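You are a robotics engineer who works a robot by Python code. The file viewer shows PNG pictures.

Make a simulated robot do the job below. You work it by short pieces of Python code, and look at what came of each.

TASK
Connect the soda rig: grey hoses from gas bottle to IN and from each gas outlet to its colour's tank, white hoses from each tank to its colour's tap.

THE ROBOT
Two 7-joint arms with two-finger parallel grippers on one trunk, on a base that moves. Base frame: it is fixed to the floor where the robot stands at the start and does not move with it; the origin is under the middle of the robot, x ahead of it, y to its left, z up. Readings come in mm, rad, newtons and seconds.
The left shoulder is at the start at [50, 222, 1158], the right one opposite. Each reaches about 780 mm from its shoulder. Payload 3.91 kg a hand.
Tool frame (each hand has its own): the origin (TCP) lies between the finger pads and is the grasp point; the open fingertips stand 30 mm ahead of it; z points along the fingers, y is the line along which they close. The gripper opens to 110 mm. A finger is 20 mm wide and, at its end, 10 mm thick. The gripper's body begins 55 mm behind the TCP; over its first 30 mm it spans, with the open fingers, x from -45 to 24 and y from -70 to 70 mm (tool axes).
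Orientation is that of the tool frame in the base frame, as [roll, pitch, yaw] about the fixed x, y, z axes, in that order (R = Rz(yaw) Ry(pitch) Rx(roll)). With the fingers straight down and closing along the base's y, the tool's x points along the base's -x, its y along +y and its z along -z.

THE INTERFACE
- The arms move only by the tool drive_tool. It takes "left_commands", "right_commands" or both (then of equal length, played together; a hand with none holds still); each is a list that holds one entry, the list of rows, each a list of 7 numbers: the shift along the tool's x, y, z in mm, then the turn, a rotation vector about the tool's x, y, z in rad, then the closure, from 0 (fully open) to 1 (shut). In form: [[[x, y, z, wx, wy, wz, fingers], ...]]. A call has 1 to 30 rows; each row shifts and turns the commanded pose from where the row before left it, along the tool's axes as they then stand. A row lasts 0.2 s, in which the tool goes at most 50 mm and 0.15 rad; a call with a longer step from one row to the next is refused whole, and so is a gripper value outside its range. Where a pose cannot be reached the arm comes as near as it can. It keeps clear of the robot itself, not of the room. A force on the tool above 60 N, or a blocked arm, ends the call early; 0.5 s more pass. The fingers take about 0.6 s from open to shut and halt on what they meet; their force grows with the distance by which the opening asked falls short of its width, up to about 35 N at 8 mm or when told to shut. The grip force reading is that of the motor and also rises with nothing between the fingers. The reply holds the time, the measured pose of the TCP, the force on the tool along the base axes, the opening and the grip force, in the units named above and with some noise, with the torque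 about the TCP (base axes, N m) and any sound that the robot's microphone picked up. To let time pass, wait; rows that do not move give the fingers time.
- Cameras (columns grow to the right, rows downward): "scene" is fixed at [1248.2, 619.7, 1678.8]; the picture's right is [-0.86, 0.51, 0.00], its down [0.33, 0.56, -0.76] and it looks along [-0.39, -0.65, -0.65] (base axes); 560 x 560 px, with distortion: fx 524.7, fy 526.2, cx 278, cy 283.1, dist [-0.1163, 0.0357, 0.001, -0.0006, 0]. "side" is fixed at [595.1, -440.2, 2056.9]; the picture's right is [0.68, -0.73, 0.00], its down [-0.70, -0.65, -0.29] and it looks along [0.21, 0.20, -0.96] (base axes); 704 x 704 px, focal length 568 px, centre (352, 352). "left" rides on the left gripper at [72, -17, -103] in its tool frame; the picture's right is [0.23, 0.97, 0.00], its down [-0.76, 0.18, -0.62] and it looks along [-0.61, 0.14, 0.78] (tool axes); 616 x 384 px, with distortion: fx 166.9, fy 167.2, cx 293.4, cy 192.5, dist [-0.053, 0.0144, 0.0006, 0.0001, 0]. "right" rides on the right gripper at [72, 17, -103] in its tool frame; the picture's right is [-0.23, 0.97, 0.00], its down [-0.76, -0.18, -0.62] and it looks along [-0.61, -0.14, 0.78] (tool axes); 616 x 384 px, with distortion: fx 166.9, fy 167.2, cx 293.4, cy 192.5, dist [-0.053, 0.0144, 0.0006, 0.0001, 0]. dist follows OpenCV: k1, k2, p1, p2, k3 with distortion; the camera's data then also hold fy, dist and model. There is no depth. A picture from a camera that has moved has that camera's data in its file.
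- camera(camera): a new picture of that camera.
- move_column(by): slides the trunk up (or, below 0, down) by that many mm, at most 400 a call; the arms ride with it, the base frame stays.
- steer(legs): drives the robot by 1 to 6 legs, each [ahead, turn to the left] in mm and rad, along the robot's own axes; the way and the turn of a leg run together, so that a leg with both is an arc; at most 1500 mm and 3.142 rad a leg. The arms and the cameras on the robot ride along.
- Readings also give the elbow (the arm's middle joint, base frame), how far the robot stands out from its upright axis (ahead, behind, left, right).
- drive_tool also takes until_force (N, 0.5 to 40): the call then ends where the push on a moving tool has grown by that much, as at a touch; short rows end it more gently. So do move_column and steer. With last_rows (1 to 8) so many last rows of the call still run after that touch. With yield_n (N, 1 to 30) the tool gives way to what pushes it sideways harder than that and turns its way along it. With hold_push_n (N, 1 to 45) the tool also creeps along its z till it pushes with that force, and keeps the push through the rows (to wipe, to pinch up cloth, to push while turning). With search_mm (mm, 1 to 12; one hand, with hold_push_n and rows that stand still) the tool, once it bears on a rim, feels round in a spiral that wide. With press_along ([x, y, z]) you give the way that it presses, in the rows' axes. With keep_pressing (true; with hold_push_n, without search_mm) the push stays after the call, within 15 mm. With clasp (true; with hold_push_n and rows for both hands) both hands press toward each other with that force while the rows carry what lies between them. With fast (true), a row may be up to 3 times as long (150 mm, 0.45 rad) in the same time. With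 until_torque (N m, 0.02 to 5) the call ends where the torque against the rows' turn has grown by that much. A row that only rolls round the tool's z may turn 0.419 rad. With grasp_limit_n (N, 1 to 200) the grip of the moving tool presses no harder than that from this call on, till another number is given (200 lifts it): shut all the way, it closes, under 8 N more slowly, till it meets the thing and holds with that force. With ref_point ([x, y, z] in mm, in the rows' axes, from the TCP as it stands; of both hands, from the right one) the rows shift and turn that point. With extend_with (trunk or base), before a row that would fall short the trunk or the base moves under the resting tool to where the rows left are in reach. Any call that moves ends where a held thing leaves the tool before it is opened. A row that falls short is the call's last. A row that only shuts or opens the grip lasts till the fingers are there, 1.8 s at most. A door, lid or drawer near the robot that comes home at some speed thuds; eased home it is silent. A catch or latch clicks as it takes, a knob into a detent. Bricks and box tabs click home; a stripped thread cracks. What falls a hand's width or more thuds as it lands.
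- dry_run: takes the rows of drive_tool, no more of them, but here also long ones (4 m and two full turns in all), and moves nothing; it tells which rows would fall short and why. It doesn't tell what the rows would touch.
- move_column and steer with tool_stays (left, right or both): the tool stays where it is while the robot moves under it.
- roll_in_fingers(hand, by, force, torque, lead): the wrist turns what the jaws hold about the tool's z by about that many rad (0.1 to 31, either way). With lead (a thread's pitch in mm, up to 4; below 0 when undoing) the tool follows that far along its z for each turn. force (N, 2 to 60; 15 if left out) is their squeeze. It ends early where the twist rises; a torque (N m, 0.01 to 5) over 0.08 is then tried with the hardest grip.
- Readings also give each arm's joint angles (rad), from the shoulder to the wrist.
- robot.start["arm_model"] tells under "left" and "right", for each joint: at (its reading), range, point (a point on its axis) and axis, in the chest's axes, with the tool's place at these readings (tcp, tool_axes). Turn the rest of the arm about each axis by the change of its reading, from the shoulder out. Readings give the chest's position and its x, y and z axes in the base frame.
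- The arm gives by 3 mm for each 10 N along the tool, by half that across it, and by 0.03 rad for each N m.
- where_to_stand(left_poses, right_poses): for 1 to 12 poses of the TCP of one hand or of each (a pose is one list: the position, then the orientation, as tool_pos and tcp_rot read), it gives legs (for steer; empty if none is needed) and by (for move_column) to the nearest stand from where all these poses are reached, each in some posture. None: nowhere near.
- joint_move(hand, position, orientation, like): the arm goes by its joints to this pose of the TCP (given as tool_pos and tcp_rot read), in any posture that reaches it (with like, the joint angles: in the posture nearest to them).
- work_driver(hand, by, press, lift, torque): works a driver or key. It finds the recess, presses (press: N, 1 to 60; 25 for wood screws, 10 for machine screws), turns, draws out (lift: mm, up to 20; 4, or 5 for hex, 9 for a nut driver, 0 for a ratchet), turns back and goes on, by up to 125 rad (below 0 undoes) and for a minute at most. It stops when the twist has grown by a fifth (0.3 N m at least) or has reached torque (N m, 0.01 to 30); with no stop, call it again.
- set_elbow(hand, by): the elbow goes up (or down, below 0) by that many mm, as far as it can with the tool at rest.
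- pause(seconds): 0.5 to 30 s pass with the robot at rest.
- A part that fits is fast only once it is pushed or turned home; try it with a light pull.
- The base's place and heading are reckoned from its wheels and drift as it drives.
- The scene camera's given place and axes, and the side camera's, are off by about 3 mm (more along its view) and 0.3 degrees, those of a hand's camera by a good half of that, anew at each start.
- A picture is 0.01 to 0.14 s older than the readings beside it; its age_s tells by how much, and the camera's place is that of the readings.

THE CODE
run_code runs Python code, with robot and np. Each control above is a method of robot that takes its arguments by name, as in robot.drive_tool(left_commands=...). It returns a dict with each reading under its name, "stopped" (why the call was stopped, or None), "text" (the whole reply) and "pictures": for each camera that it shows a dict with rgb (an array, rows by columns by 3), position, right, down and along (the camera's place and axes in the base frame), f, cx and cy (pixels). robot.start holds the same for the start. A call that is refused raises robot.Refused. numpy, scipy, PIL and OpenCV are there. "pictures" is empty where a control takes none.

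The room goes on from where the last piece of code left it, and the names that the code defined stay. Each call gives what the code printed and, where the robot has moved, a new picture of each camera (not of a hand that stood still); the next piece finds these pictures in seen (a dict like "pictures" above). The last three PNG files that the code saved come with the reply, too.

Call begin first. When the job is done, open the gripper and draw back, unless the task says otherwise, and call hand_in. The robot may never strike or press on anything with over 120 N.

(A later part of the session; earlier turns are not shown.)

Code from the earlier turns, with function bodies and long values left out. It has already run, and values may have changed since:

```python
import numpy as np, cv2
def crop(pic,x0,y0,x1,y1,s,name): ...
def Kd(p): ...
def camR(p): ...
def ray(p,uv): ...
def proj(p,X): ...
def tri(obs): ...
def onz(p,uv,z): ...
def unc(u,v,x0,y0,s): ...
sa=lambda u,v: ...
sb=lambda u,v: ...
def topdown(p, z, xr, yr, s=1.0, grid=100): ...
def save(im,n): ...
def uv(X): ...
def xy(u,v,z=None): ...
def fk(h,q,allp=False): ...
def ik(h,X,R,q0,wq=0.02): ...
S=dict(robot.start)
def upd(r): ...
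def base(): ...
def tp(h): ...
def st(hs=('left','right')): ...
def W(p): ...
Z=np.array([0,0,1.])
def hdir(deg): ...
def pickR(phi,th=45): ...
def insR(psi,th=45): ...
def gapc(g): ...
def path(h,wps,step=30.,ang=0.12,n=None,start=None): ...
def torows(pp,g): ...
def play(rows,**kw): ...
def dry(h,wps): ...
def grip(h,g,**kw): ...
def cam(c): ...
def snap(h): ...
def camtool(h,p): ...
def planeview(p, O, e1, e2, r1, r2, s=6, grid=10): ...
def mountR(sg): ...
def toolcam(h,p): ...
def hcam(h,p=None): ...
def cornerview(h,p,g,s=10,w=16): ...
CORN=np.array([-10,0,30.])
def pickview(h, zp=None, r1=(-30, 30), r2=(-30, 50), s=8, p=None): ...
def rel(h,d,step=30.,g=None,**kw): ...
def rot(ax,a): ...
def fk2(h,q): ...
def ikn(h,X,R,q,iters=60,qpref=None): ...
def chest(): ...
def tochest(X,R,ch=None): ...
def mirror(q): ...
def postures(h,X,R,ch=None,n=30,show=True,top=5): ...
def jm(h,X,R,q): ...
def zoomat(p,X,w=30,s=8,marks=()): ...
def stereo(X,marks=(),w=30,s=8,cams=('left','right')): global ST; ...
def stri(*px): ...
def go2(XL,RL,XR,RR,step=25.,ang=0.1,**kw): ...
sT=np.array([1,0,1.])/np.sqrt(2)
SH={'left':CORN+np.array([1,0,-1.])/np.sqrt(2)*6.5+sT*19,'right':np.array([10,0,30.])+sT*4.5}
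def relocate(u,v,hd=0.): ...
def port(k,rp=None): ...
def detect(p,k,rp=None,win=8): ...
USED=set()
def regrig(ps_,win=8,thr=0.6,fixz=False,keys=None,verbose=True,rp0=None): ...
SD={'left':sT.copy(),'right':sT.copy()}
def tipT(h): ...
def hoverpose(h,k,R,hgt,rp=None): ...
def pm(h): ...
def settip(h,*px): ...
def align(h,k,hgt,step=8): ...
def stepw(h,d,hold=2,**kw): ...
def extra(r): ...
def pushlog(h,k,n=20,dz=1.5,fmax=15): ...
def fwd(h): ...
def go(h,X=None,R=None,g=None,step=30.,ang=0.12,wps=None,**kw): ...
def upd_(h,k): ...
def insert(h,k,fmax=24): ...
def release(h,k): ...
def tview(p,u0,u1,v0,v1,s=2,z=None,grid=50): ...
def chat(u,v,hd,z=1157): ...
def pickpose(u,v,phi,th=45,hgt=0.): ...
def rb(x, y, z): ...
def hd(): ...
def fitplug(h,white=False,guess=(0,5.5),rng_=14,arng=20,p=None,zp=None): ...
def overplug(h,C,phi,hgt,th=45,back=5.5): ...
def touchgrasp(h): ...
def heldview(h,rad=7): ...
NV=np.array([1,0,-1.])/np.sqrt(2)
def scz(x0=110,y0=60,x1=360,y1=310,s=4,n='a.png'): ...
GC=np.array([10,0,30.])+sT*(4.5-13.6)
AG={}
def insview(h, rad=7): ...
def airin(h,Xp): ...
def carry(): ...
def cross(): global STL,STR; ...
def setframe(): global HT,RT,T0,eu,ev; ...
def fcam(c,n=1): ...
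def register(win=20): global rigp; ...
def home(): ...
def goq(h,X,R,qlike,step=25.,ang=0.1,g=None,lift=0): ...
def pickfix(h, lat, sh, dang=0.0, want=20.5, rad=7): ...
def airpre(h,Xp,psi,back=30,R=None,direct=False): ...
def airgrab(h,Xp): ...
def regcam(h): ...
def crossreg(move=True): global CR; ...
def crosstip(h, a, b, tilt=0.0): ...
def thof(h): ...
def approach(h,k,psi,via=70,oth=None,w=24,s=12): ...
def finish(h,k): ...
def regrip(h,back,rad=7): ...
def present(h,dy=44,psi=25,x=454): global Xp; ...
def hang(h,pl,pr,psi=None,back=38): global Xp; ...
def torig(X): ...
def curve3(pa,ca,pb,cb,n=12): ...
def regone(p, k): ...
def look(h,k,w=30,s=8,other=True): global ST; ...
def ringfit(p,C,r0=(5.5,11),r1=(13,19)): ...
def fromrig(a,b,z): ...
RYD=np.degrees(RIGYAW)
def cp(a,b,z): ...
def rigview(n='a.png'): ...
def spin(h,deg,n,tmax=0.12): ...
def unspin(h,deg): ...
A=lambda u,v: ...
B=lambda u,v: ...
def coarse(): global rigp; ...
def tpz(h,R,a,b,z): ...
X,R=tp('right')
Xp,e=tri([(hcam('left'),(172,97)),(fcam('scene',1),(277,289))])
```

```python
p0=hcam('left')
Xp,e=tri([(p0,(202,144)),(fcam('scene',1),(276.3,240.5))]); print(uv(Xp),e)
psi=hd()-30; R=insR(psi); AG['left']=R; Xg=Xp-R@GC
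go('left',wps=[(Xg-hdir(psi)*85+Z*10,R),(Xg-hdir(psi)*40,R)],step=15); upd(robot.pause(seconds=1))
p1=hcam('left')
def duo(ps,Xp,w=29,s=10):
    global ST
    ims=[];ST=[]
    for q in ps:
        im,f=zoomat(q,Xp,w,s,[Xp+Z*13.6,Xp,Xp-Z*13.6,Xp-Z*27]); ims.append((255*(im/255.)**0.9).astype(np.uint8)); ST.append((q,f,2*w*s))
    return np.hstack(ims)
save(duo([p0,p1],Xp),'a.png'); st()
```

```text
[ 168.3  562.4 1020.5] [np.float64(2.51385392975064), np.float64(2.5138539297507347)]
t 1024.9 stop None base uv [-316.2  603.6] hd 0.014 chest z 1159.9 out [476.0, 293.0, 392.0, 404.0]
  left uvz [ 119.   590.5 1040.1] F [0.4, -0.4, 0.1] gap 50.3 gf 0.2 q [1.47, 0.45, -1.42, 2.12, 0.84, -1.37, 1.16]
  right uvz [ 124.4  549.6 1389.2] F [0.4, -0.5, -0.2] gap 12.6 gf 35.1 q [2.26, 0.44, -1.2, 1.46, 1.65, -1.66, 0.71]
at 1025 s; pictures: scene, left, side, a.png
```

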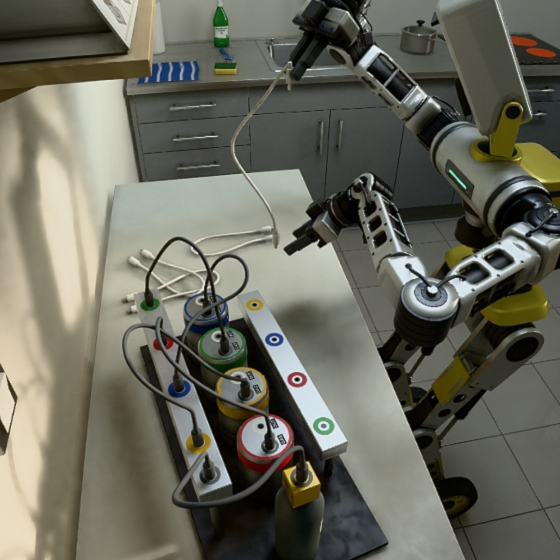

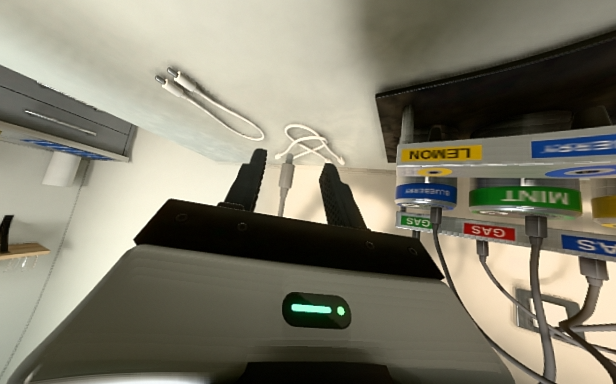

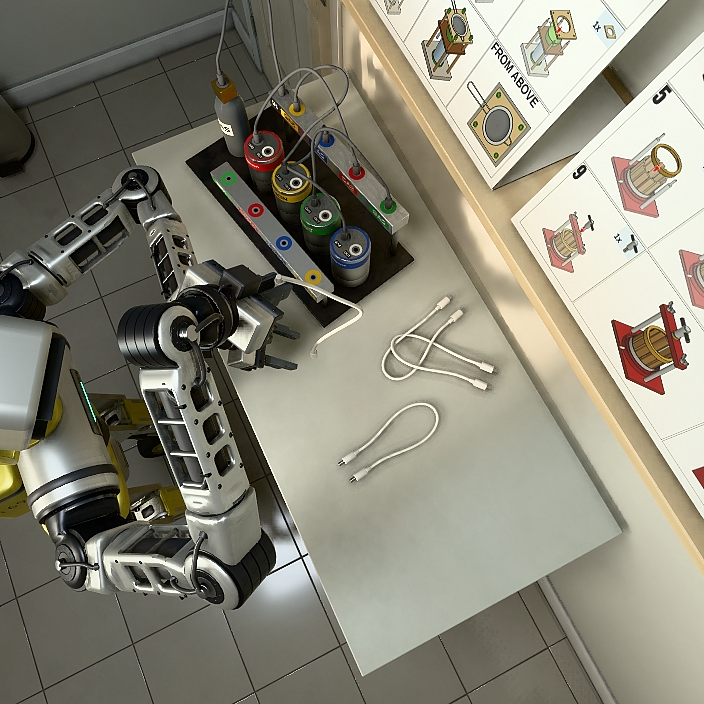

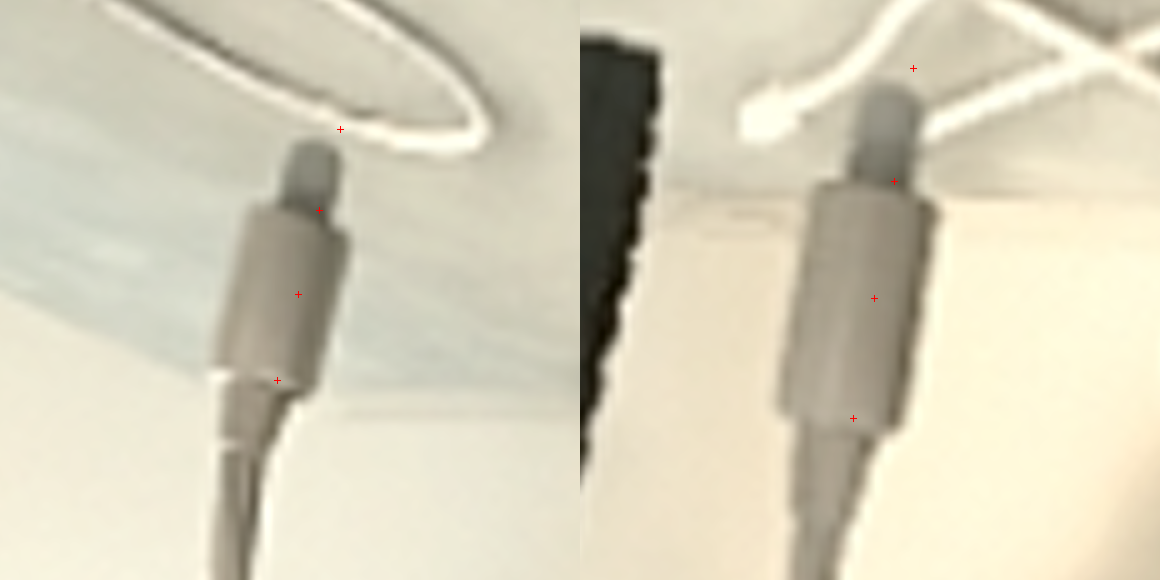

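```python
Xp,e=stri((281,300),(858,308)); Xt,e2=stri((317,140),(893,84)); Xb,e3=stri((261,383),(839,422))
print(uv(Xp),np.round(e,1),Xt-Xp,Xb-Xp)
airgrab('left',Xp); st()
```

```text
[ 166.4  561.6 1022.2] [0. 0.] [ -0.6   0.1 -25.7] [ 0.1 -0.1 12.9]
gap 13.2
t 1027.6 stop None base uv [-316.2  603.6] hd 0.014 chest z 1159.9 out [502.0, 293.0, 368.0, 404.0]
  left uvz [ 154.4  567.4 1041.1] F [-0.3, 0.2, 0.4] gap 13.2 gf 35.2 q [1.47, 0.37, -1.42, 1.95, 0.85, -1.32, 1.09]
  right uvz [ 123.7  549.6 1389.8] F [-0.4, 0.2, -0.2] gap 12.6 gf 34.7 q [2.26, 0.44, -1.2, 1.46, 1.65, -1.66, 0.71]
at 1028 s; pictures: scene, left, side, b.png
```

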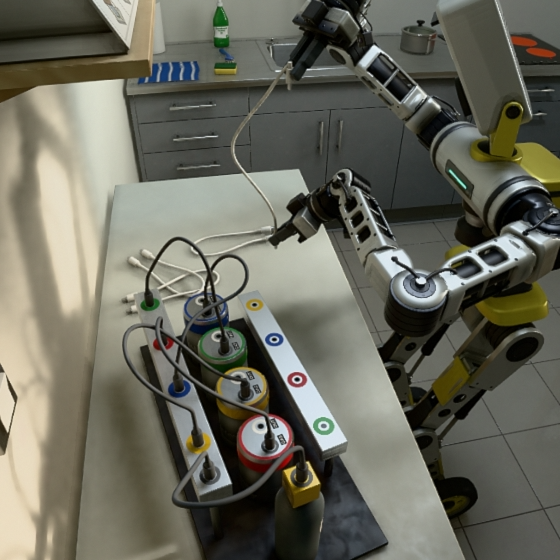

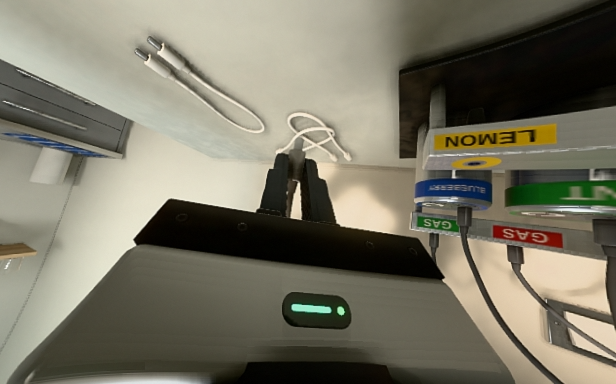

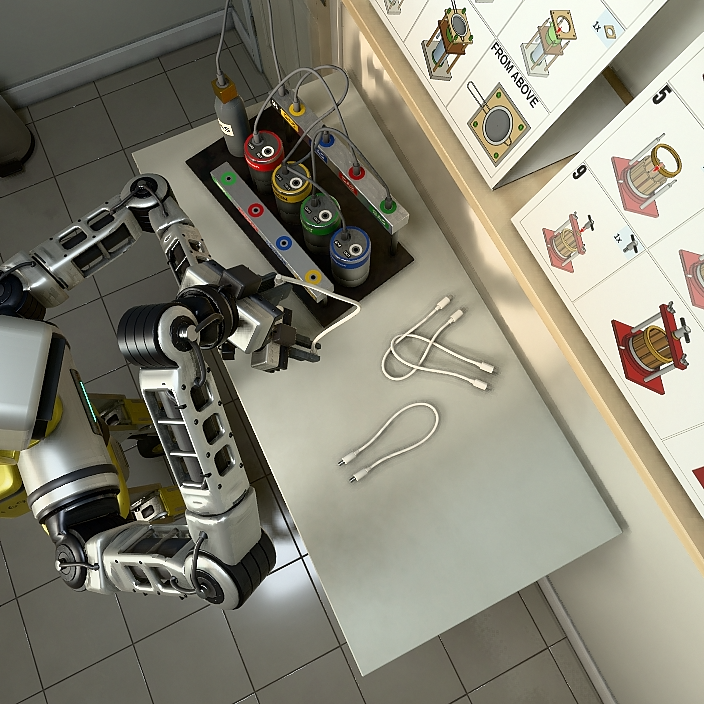

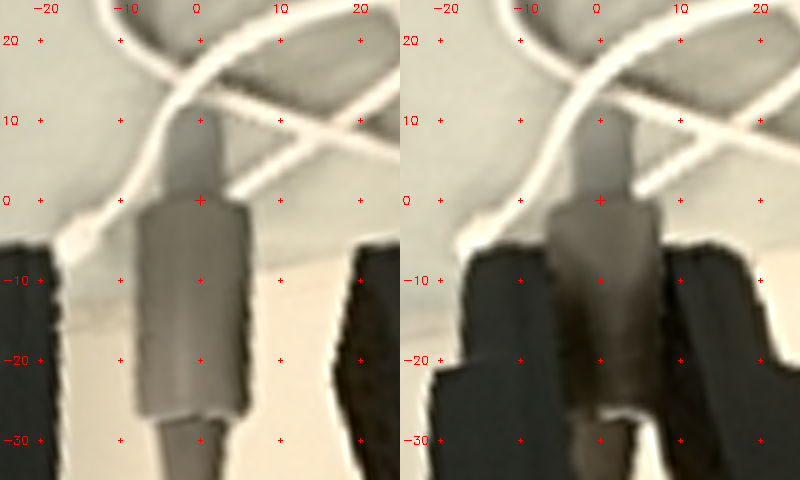

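```python
go2(rb(450,80,1260),insR(hd()-30),rb(450,-80,1260),insR(hd()+30),step=15)
relocate(-318,900)
go2(rb(440,70,1220),insR(hd()-38),rb(440,-70,1220),insR(hd()+38),step=15)
coarse(); register(10); crossreg(False); st()
```

```text
coarse 15
rig moved in odometry by [-5.7 -5.5] -0.5 z 1015.0
base [-322.6  896. ] 2.7
t 1042.7 stop None base uv [-322.6  896. ] hd 0.047 chest z 1159.7 out [472.0, 293.0, 468.0, 476.0]
  left uvz [ 112.5  986.3 1220.6] F [-0.4, -0.5, -0.4] gap 13.1 gf 35.2 q [1.74, 0.69, -1.05, 2.0, 1.47, -1.47, 0.67]
  right uvz [ 118.6  845.5 1219.9] F [0.7, 0.4, -0.2] gap 12.6 gf 34.8 q [1.89, 0.74, -1.23, 2.0, 1.54, -1.34, 0.68]
at 1043 s; pictures: scene, right, left, side, a.png
```

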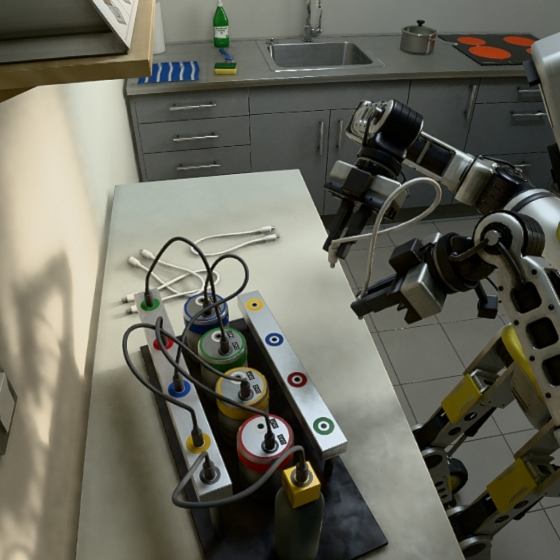

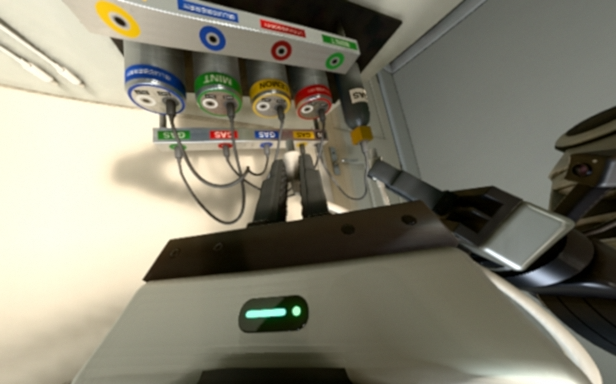

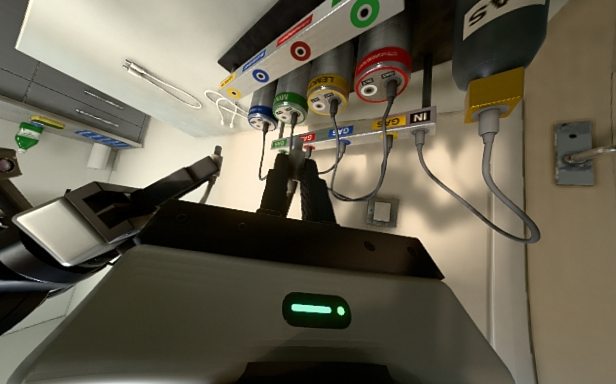

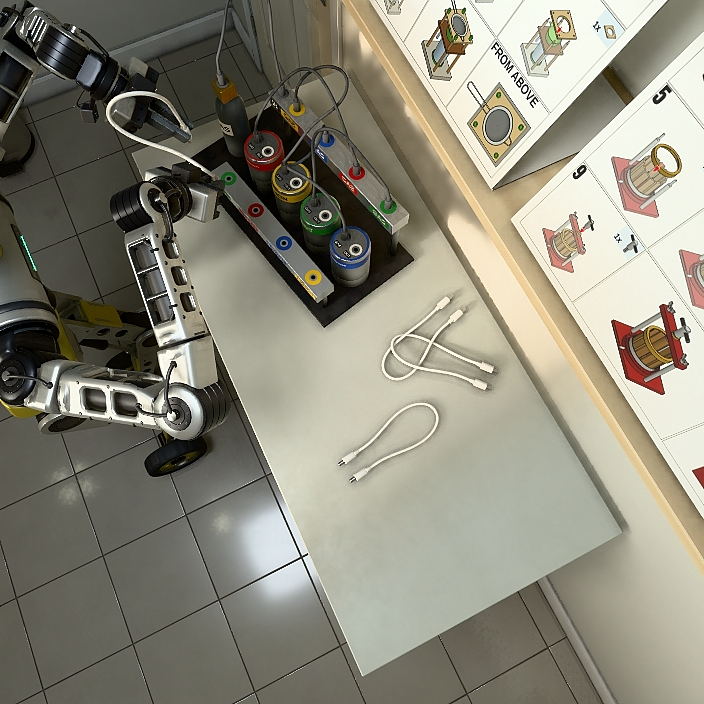

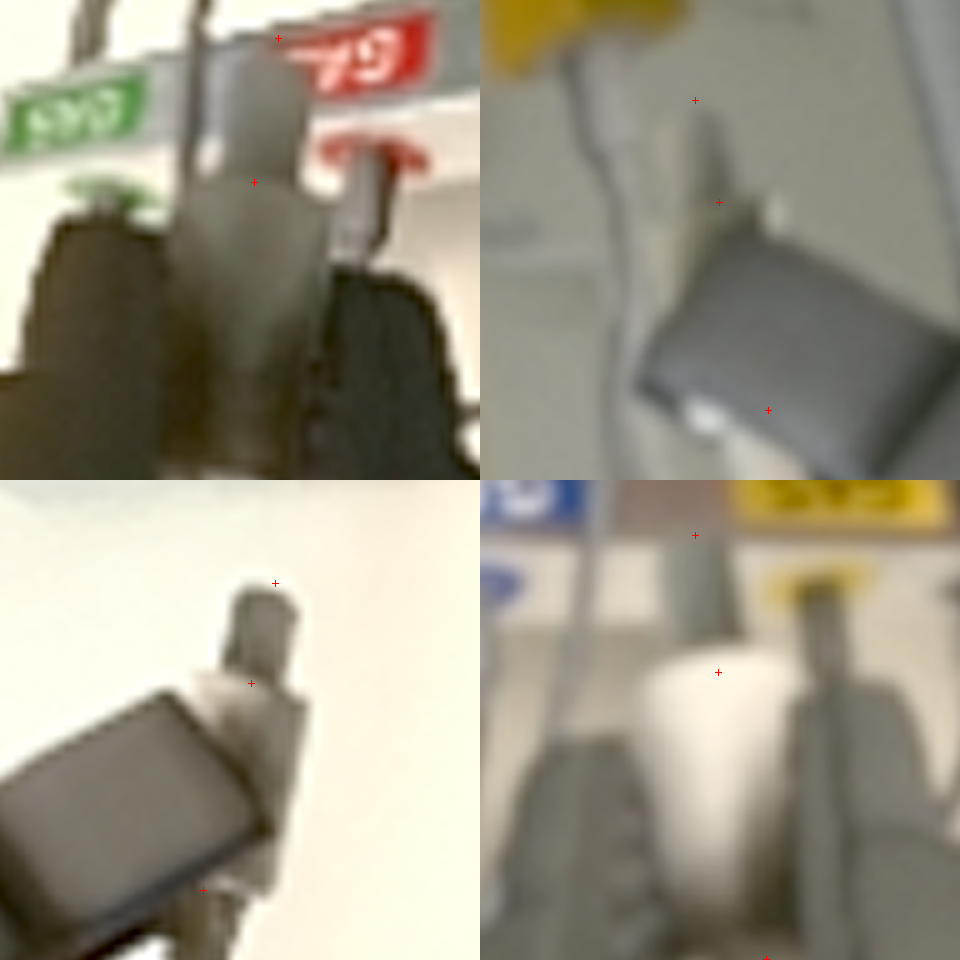

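```python
crosstip('left',(275,48),(695,102),0); crosstip('right',(271,587),(693,530),2)
RL=insR(RYD-25,thof('left')); XL=tpz('left',RL,-110,130,1140)
print(uv(XL))
psi=RYD+12; R=insR(psi,thof('right')); X=hoverpose('right','Go',R,12)
go2(XL,RL,X+Z*60-hdir(psi)*90,R,step=15); st()
save(rigview(),'a.png'); scz(140,130,440,430,3,'b.png')
```

```text
left tip shift: along -0.6 lateral -0.2 depth -0.2 [0.3 0.3]
right tip shift: along -0.2 lateral -0.2 depth 0.5 [0.4 0.4]
[ 152.4  993.3 1185.7]
t 1045.2 stop None base uv [-322.6  896. ] hd 0.047 chest z 1160.2 out [564.0, 293.0, 440.0, 500.0]
  left uvz [ 151.7  991.8 1184.8] F [-0.2, -0.8, -0.6] gap 13.1 gf 35.2 q [1.74, 0.59, -1.2, 1.96, 1.18, -1.58, 1.05]
  right uvz [ 214.3  774.5 1133.1] F [-0.2, -0.2, -0.9] gap 12.6 gf 35.3 q [1.7, 0.86, -1.38, 1.92, 1.21, -1.18, 0.75]
at 1046 s; pictures: scene, right, left, side, a.png, b.png
```

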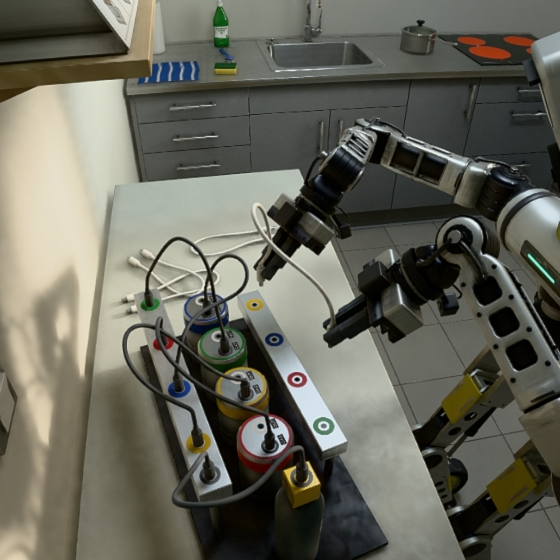

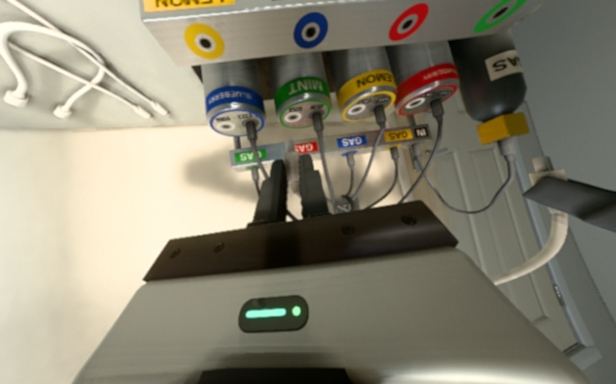

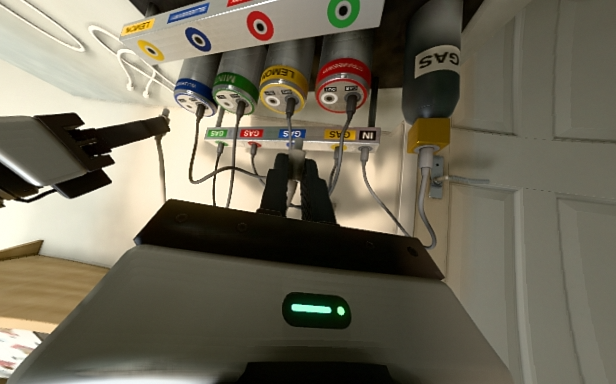

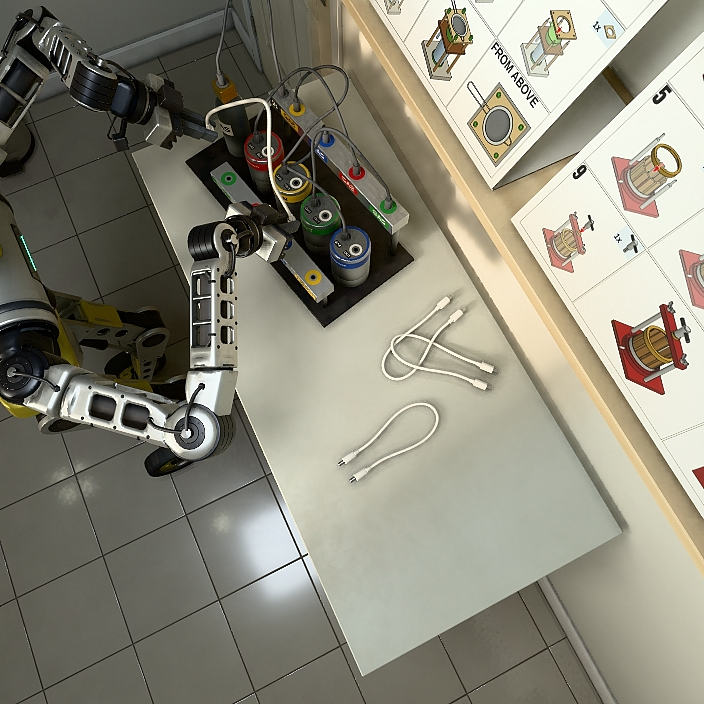

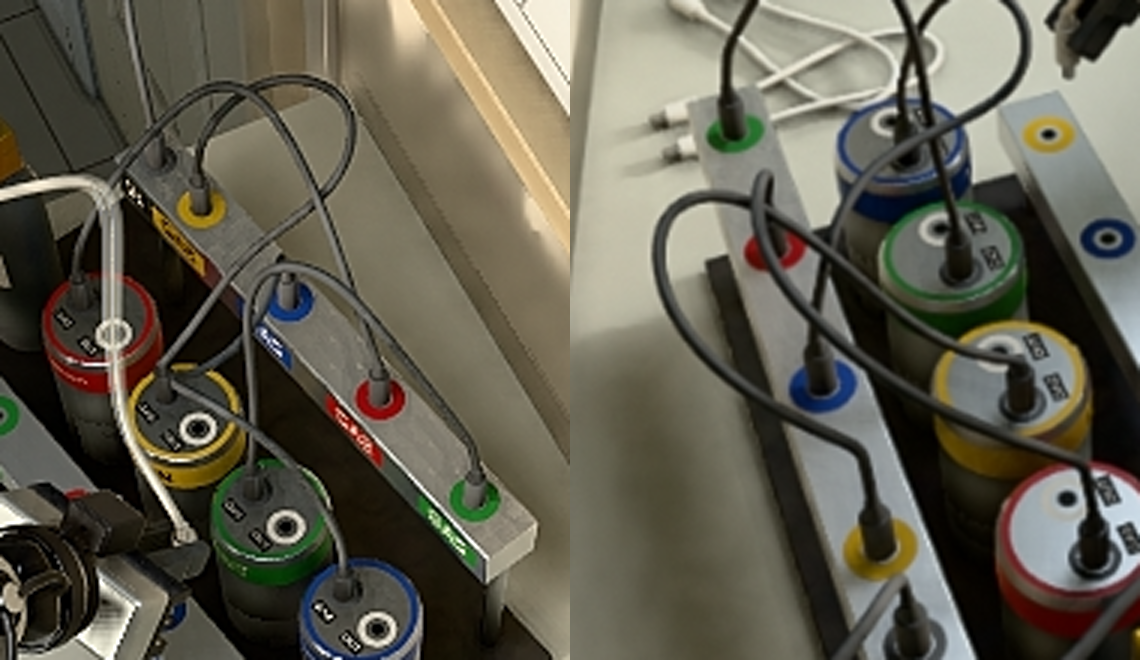

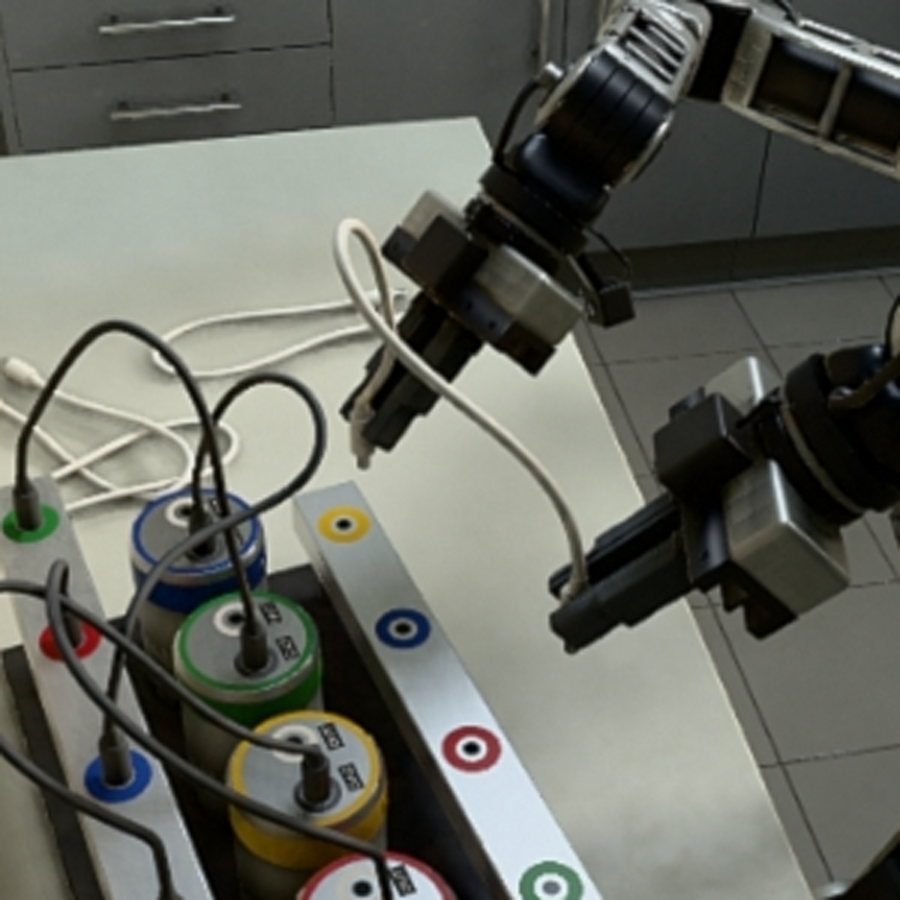

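```python
XL=tpz('left',RL,-110,130,1090)
go2(XL,RL,X+Z*20-hdir(psi)*70,R,step=12)
go('right',X+Z*18,R,step=10); look('right','Go',other=False); align('right','Go',8)
save(look('right','Go',w=24,s=12),'a.png'); st()
scz(140,180,400,440,3,'b.png')
```

```text
tip-port fwd -1.1 left 1.1 up 29.6  rig [ 302.6  888.  1015.5] ['Ro', 'Yo', 'Go', 'Bo']
tip-port fwd -0.5 left -0.1 up 8.9  rig [ 301.7  887.9 1015.3] ['Ro', 'Yo', 'Go', 'Bo']
   other [ 303.5  889.  1015.6] ['tG', 'tR', 'tB', 'tY', 'Ro', 'Yo', 'Bo']
t 1050.0 stop None base uv [-322.6  896. ] hd 0.047 chest z 1163.9 out [647.0, 293.0, 449.0, 449.0]
  left uvz [ 154.4  995.  1136.3] F [0.6, 0.2, -0.5] gap 13.1 gf 34.6 q [1.64, 0.64, -1.26, 2.06, 1.06, -1.52, 1.11]
  right uvz [ 295.3  811.7 1069.3] F [0.6, 0.4, -0.2] gap 12.6 gf 35.1 q [1.55, 0.64, -1.42, 1.58, 1.08, -1.01, 0.66]
at 1050 s; pictures: scene, right, left, side, a.png, b.png
```

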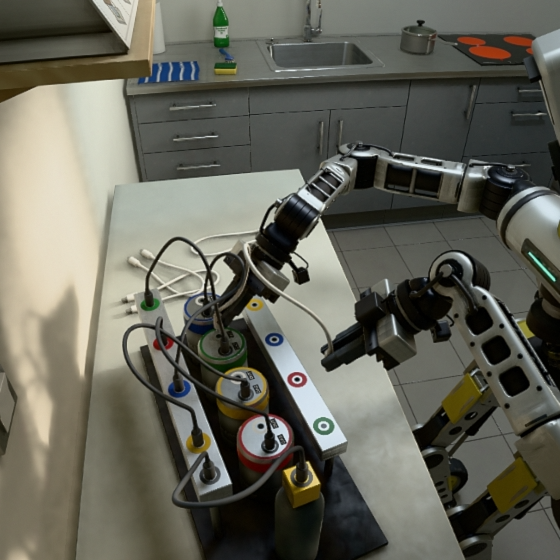

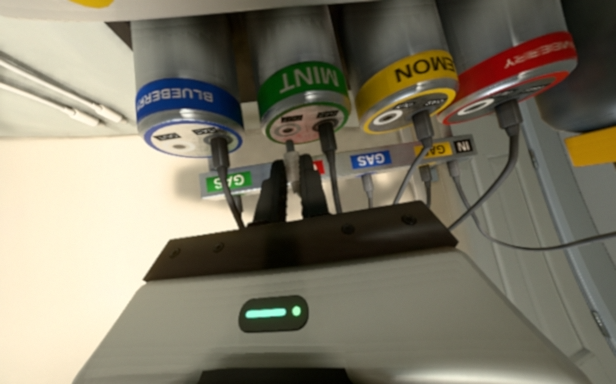

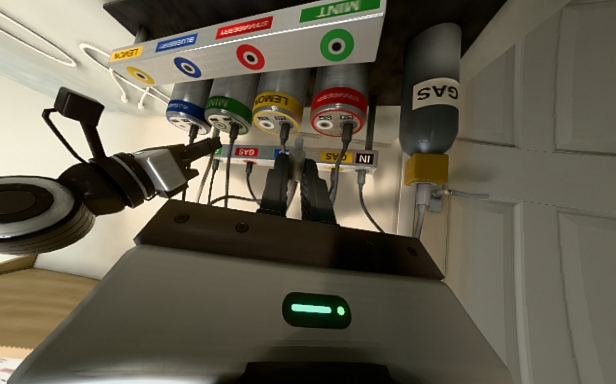

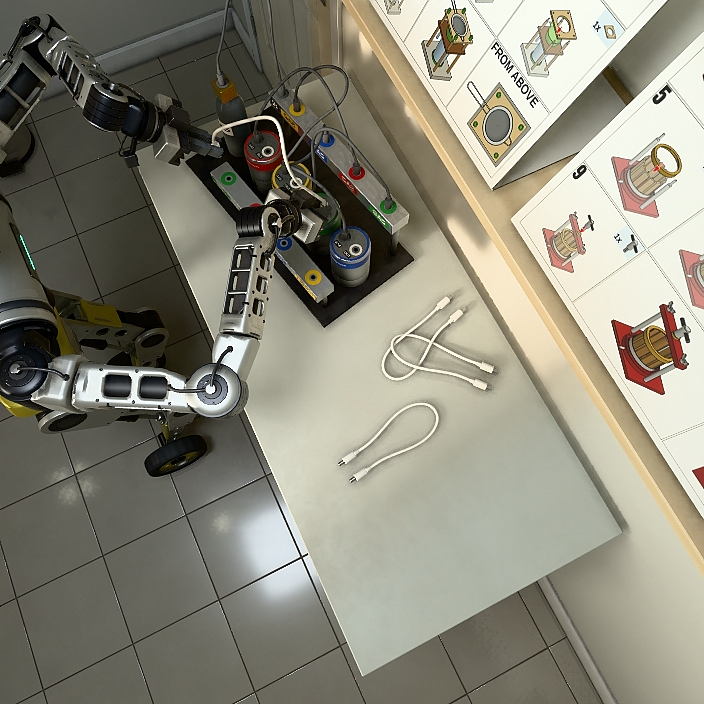

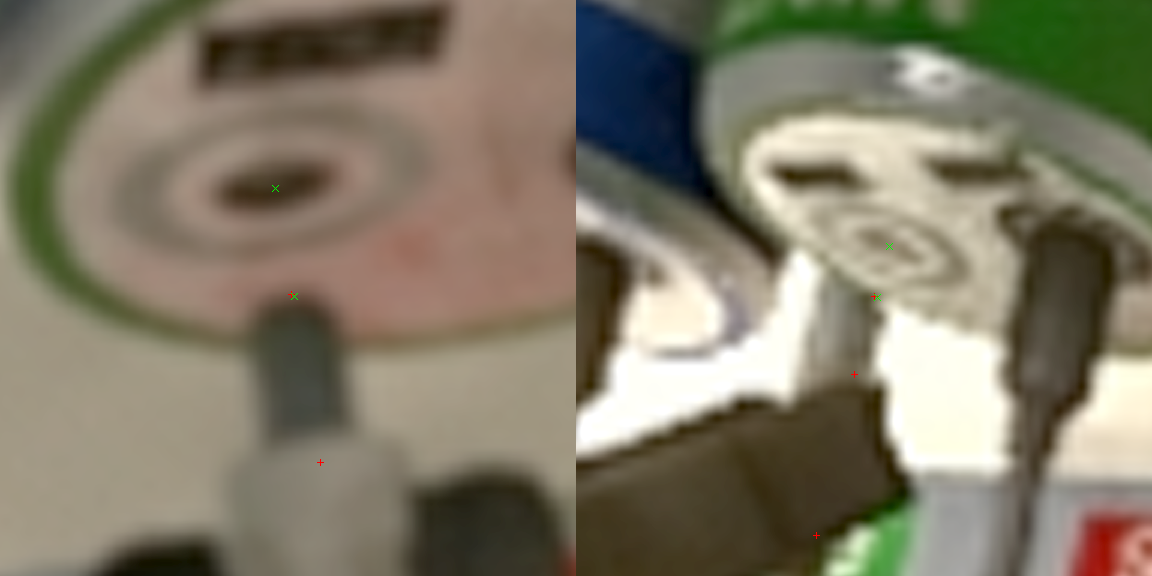

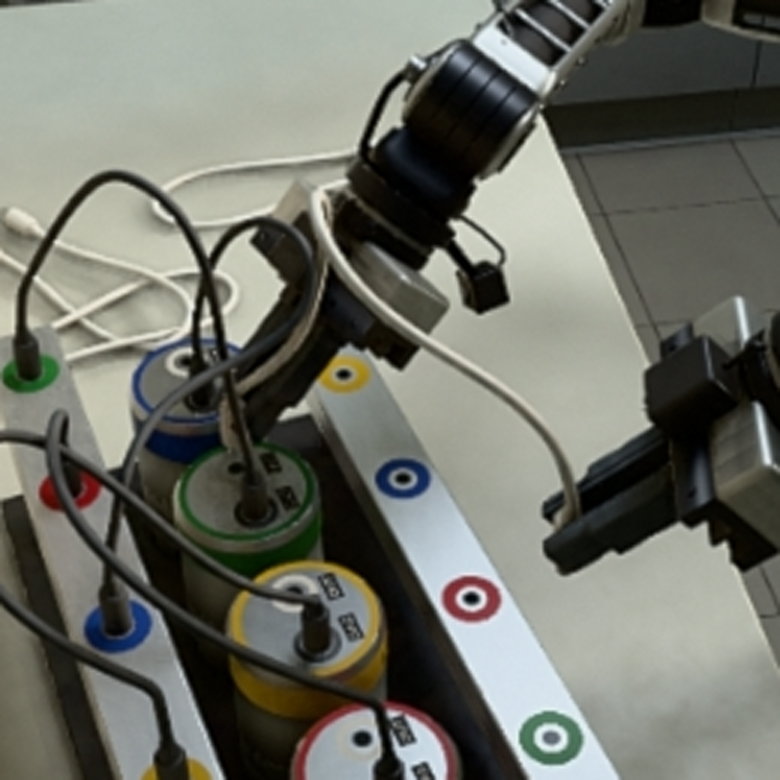

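```python
def release(h,k,gap=27):
    grip(h,gapc(gap)); USED.add(k)
    rel(h,-fwd(h)*45+Z*22,step=12); print('F',S[h+'_ft_force'])
ok=finish('right','Go'); print(ok); st()
scz(140,180,400,440,3,'b.png')
```

```text
tip-port fwd 0.0 left 0.1 up 6.2  rig [ 302.4  887.  1013.9] ['Ro', 'Yo', 'Go', 'Bo']
2:-0 -2:-0 -1:1 -2:2 -3:4 -3:4 -5:5 -6:5 -7:6 -6:7 -6:9 -7:10 -7:12 -8:12 -12:11['heard: snap'] -12:12 -13:13 -13:16
pull -13:10 -13:7 -13:4 -11:1 -11:-2 -11:-4 HOLDS
F [-1.1, 0.1, -0.3]
True
t 1071.6 stop None base uv [-322.6  896. ] hd 0.047 chest z 1164.9 out [609.0, 293.0, 449.0, 479.0]
  left uvz [ 152.7  993.4 1136.4] F [-0.2, -0.3, -1.3] gap 13.1 gf 34.8 q [1.64, 0.64, -1.26, 2.06, 1.06, -1.52, 1.11]
  right uvz [ 255.5  793.6 1068.6] F [-1.1, 0.1, -0.3] gap 27.8 gf 0.1 q [1.52, 0.76, -1.4, 1.79, 1.04, -1.07, 0.74]
at 1072 s; pictures: scene, right, side, b.png
```

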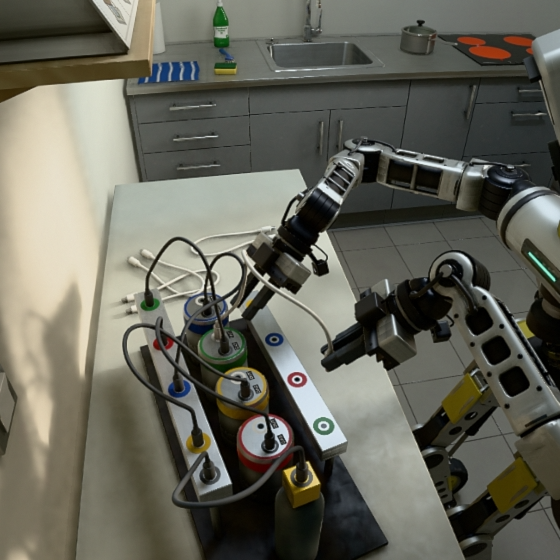

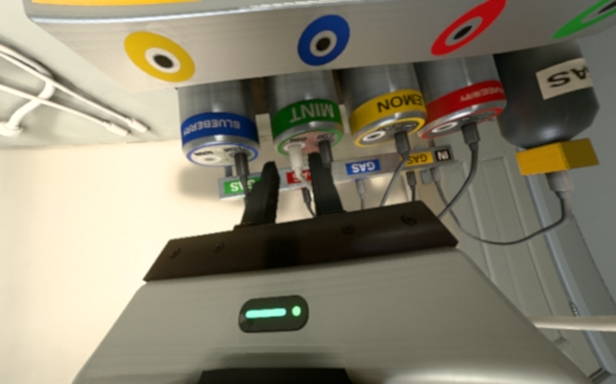

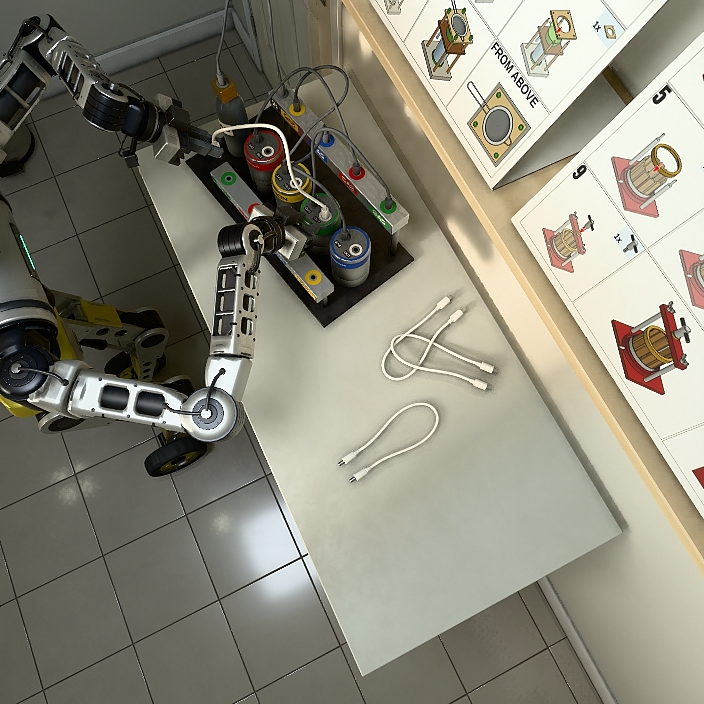

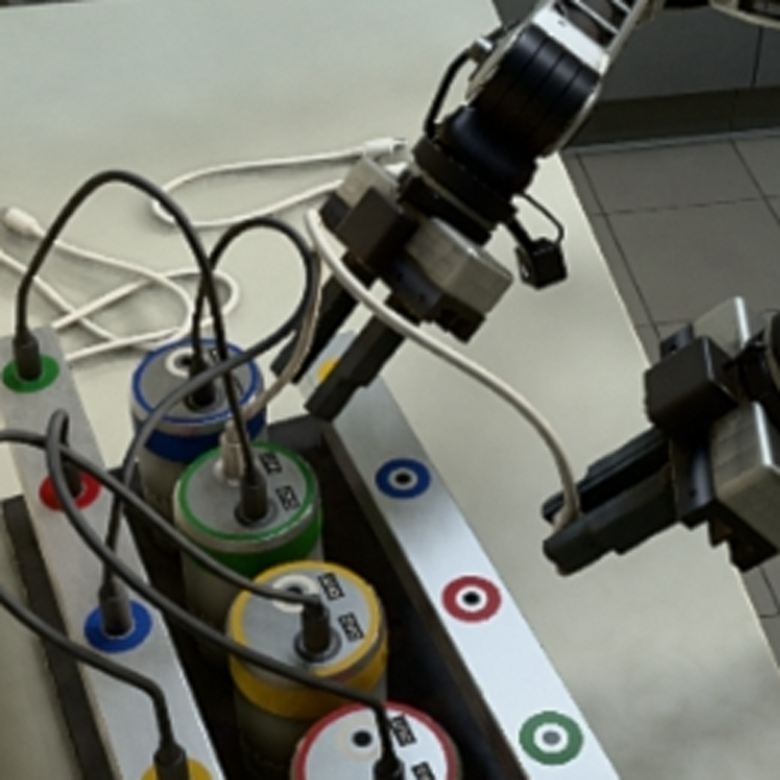

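```python
rel('right',-fwd('right')*90+Z*25,step=15)
go('right',W([130,790,1150]),insR(hd()+38),step=15)
approach('left','tG',RYD-25,via=50)
scz(140,180,400,440,3,'b.png')
```

```text
tip-port fwd -1.7 left -2.1 up 31.4  rig [ 302.2  887.4 1014.2] ['tG', 'tR', 'tB', 'Yo']
tip-port fwd 0.4 left -0.3 up 8.1  rig [ 303.3  887.3 1014.6] ['tG', 'tR', 'tB']
   other [ 302.9  886.7 1017.4] ['tR', 'tB', 'tY', 'Yo', 'Bo']
t 1078.9 stop None base uv [-322.6  896. ] hd 0.047 chest z 1164.9 out [520.0, 293.0, 470.0, 523.0]
  left uvz [ 161.6 1014.6 1038.5] F [0.2, -0.1, -0.3] gap 13.1 gf 34.9 q [1.42, 0.73, -1.37, 2.12, 0.83, -1.36, 1.13]
  right uvz [ 129.9  789.5 1152.7] F [-0.1, 0.0, -0.3] gap 27.8 gf 0.0 q [1.65, 0.97, -1.21, 2.14, 1.44, -1.23, 0.56]
at 1079 s; pictures: scene, right, left, side, a.png, b.png
```

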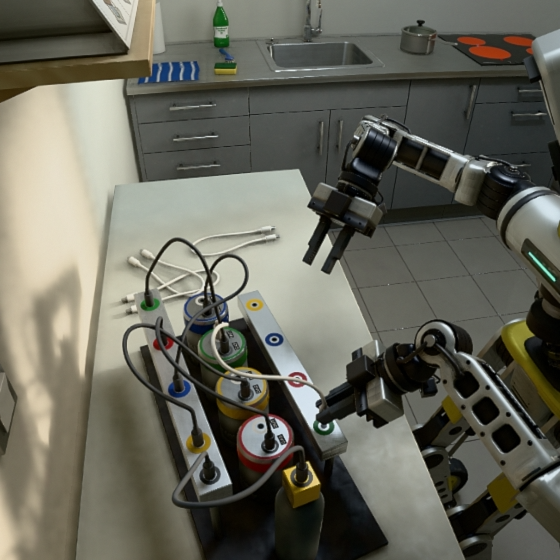

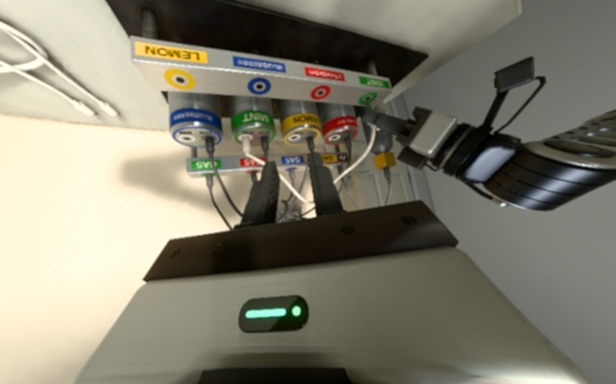

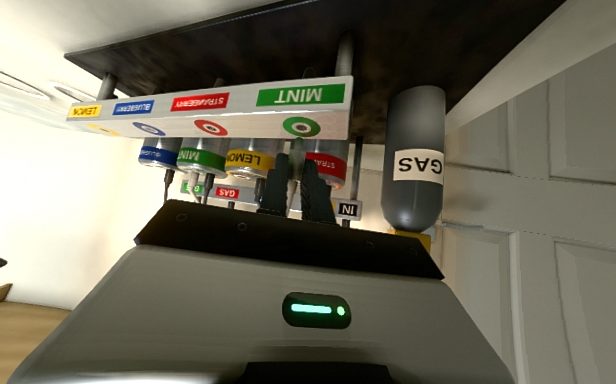

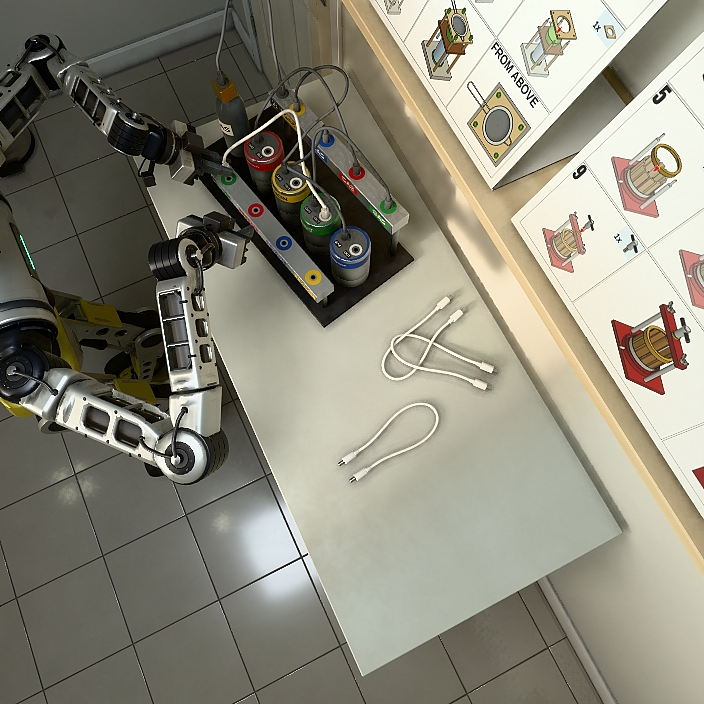

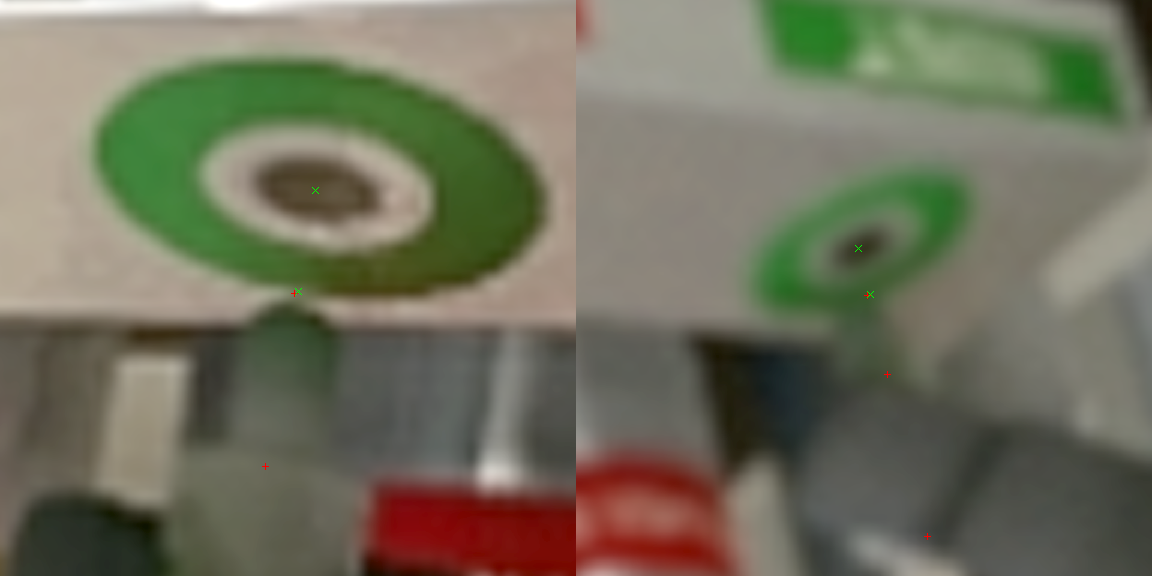

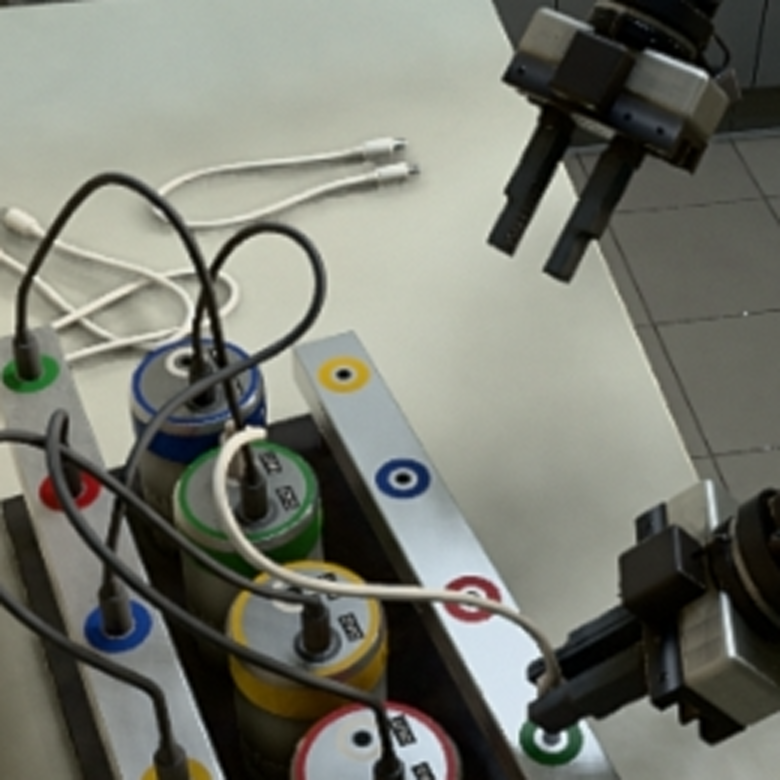

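```python
ok=finish('left','tG'); print(ok)
if ok:
    rel('left',-fwd('left')*25+Z*90,step=15)
    go2(rb(440,170,1250),insR(hd()-15),rb(440,-150,1250),insR(hd()+15),step=20)
st(); save(rigview(),'a.png'); scz(140,220,400,480,4,'b.png')
```

```text
tip-port fwd 0.7 left -0.1 up 5.3  rig [ 302.5  888.  1014.7] ['tG', 'tR', 'tB']
2:-0 0:0 -0:-0 -2:2 -3:2 -4:2 -5:5 -8:4 -8:6 -7:7 -8:10 -8:11 -10:13 -12:11['heard: snap'] -13:11 -14:14 -14:14
pull -14:10 -14:4 -14:0 -14:-2 -13:-4 HOLDS
F [0.0, 0.4, -0.4]
True
t 1102.5 stop None base uv [-322.6  896. ] hd 0.047 chest z 1164.2 out [474.0, 293.0, 504.0, 496.0]
  left uvz [ 110.1 1087.6 1251.5] F [0.0, 0.2, -0.5] gap 27.1 gf 0.0 q [1.78, 0.84, -0.97, 2.03, 1.4, -1.71, 0.87]
  right uvz [ 124.4  766.3 1250. ] F [0.4, 0.4, -0.3] gap 27.8 gf 0.1 q [1.93, 0.83, -1.16, 2.03, 1.44, -1.62, 0.95]
at 1103 s; pictures: scene, right, left, side, a.png, b.png
```

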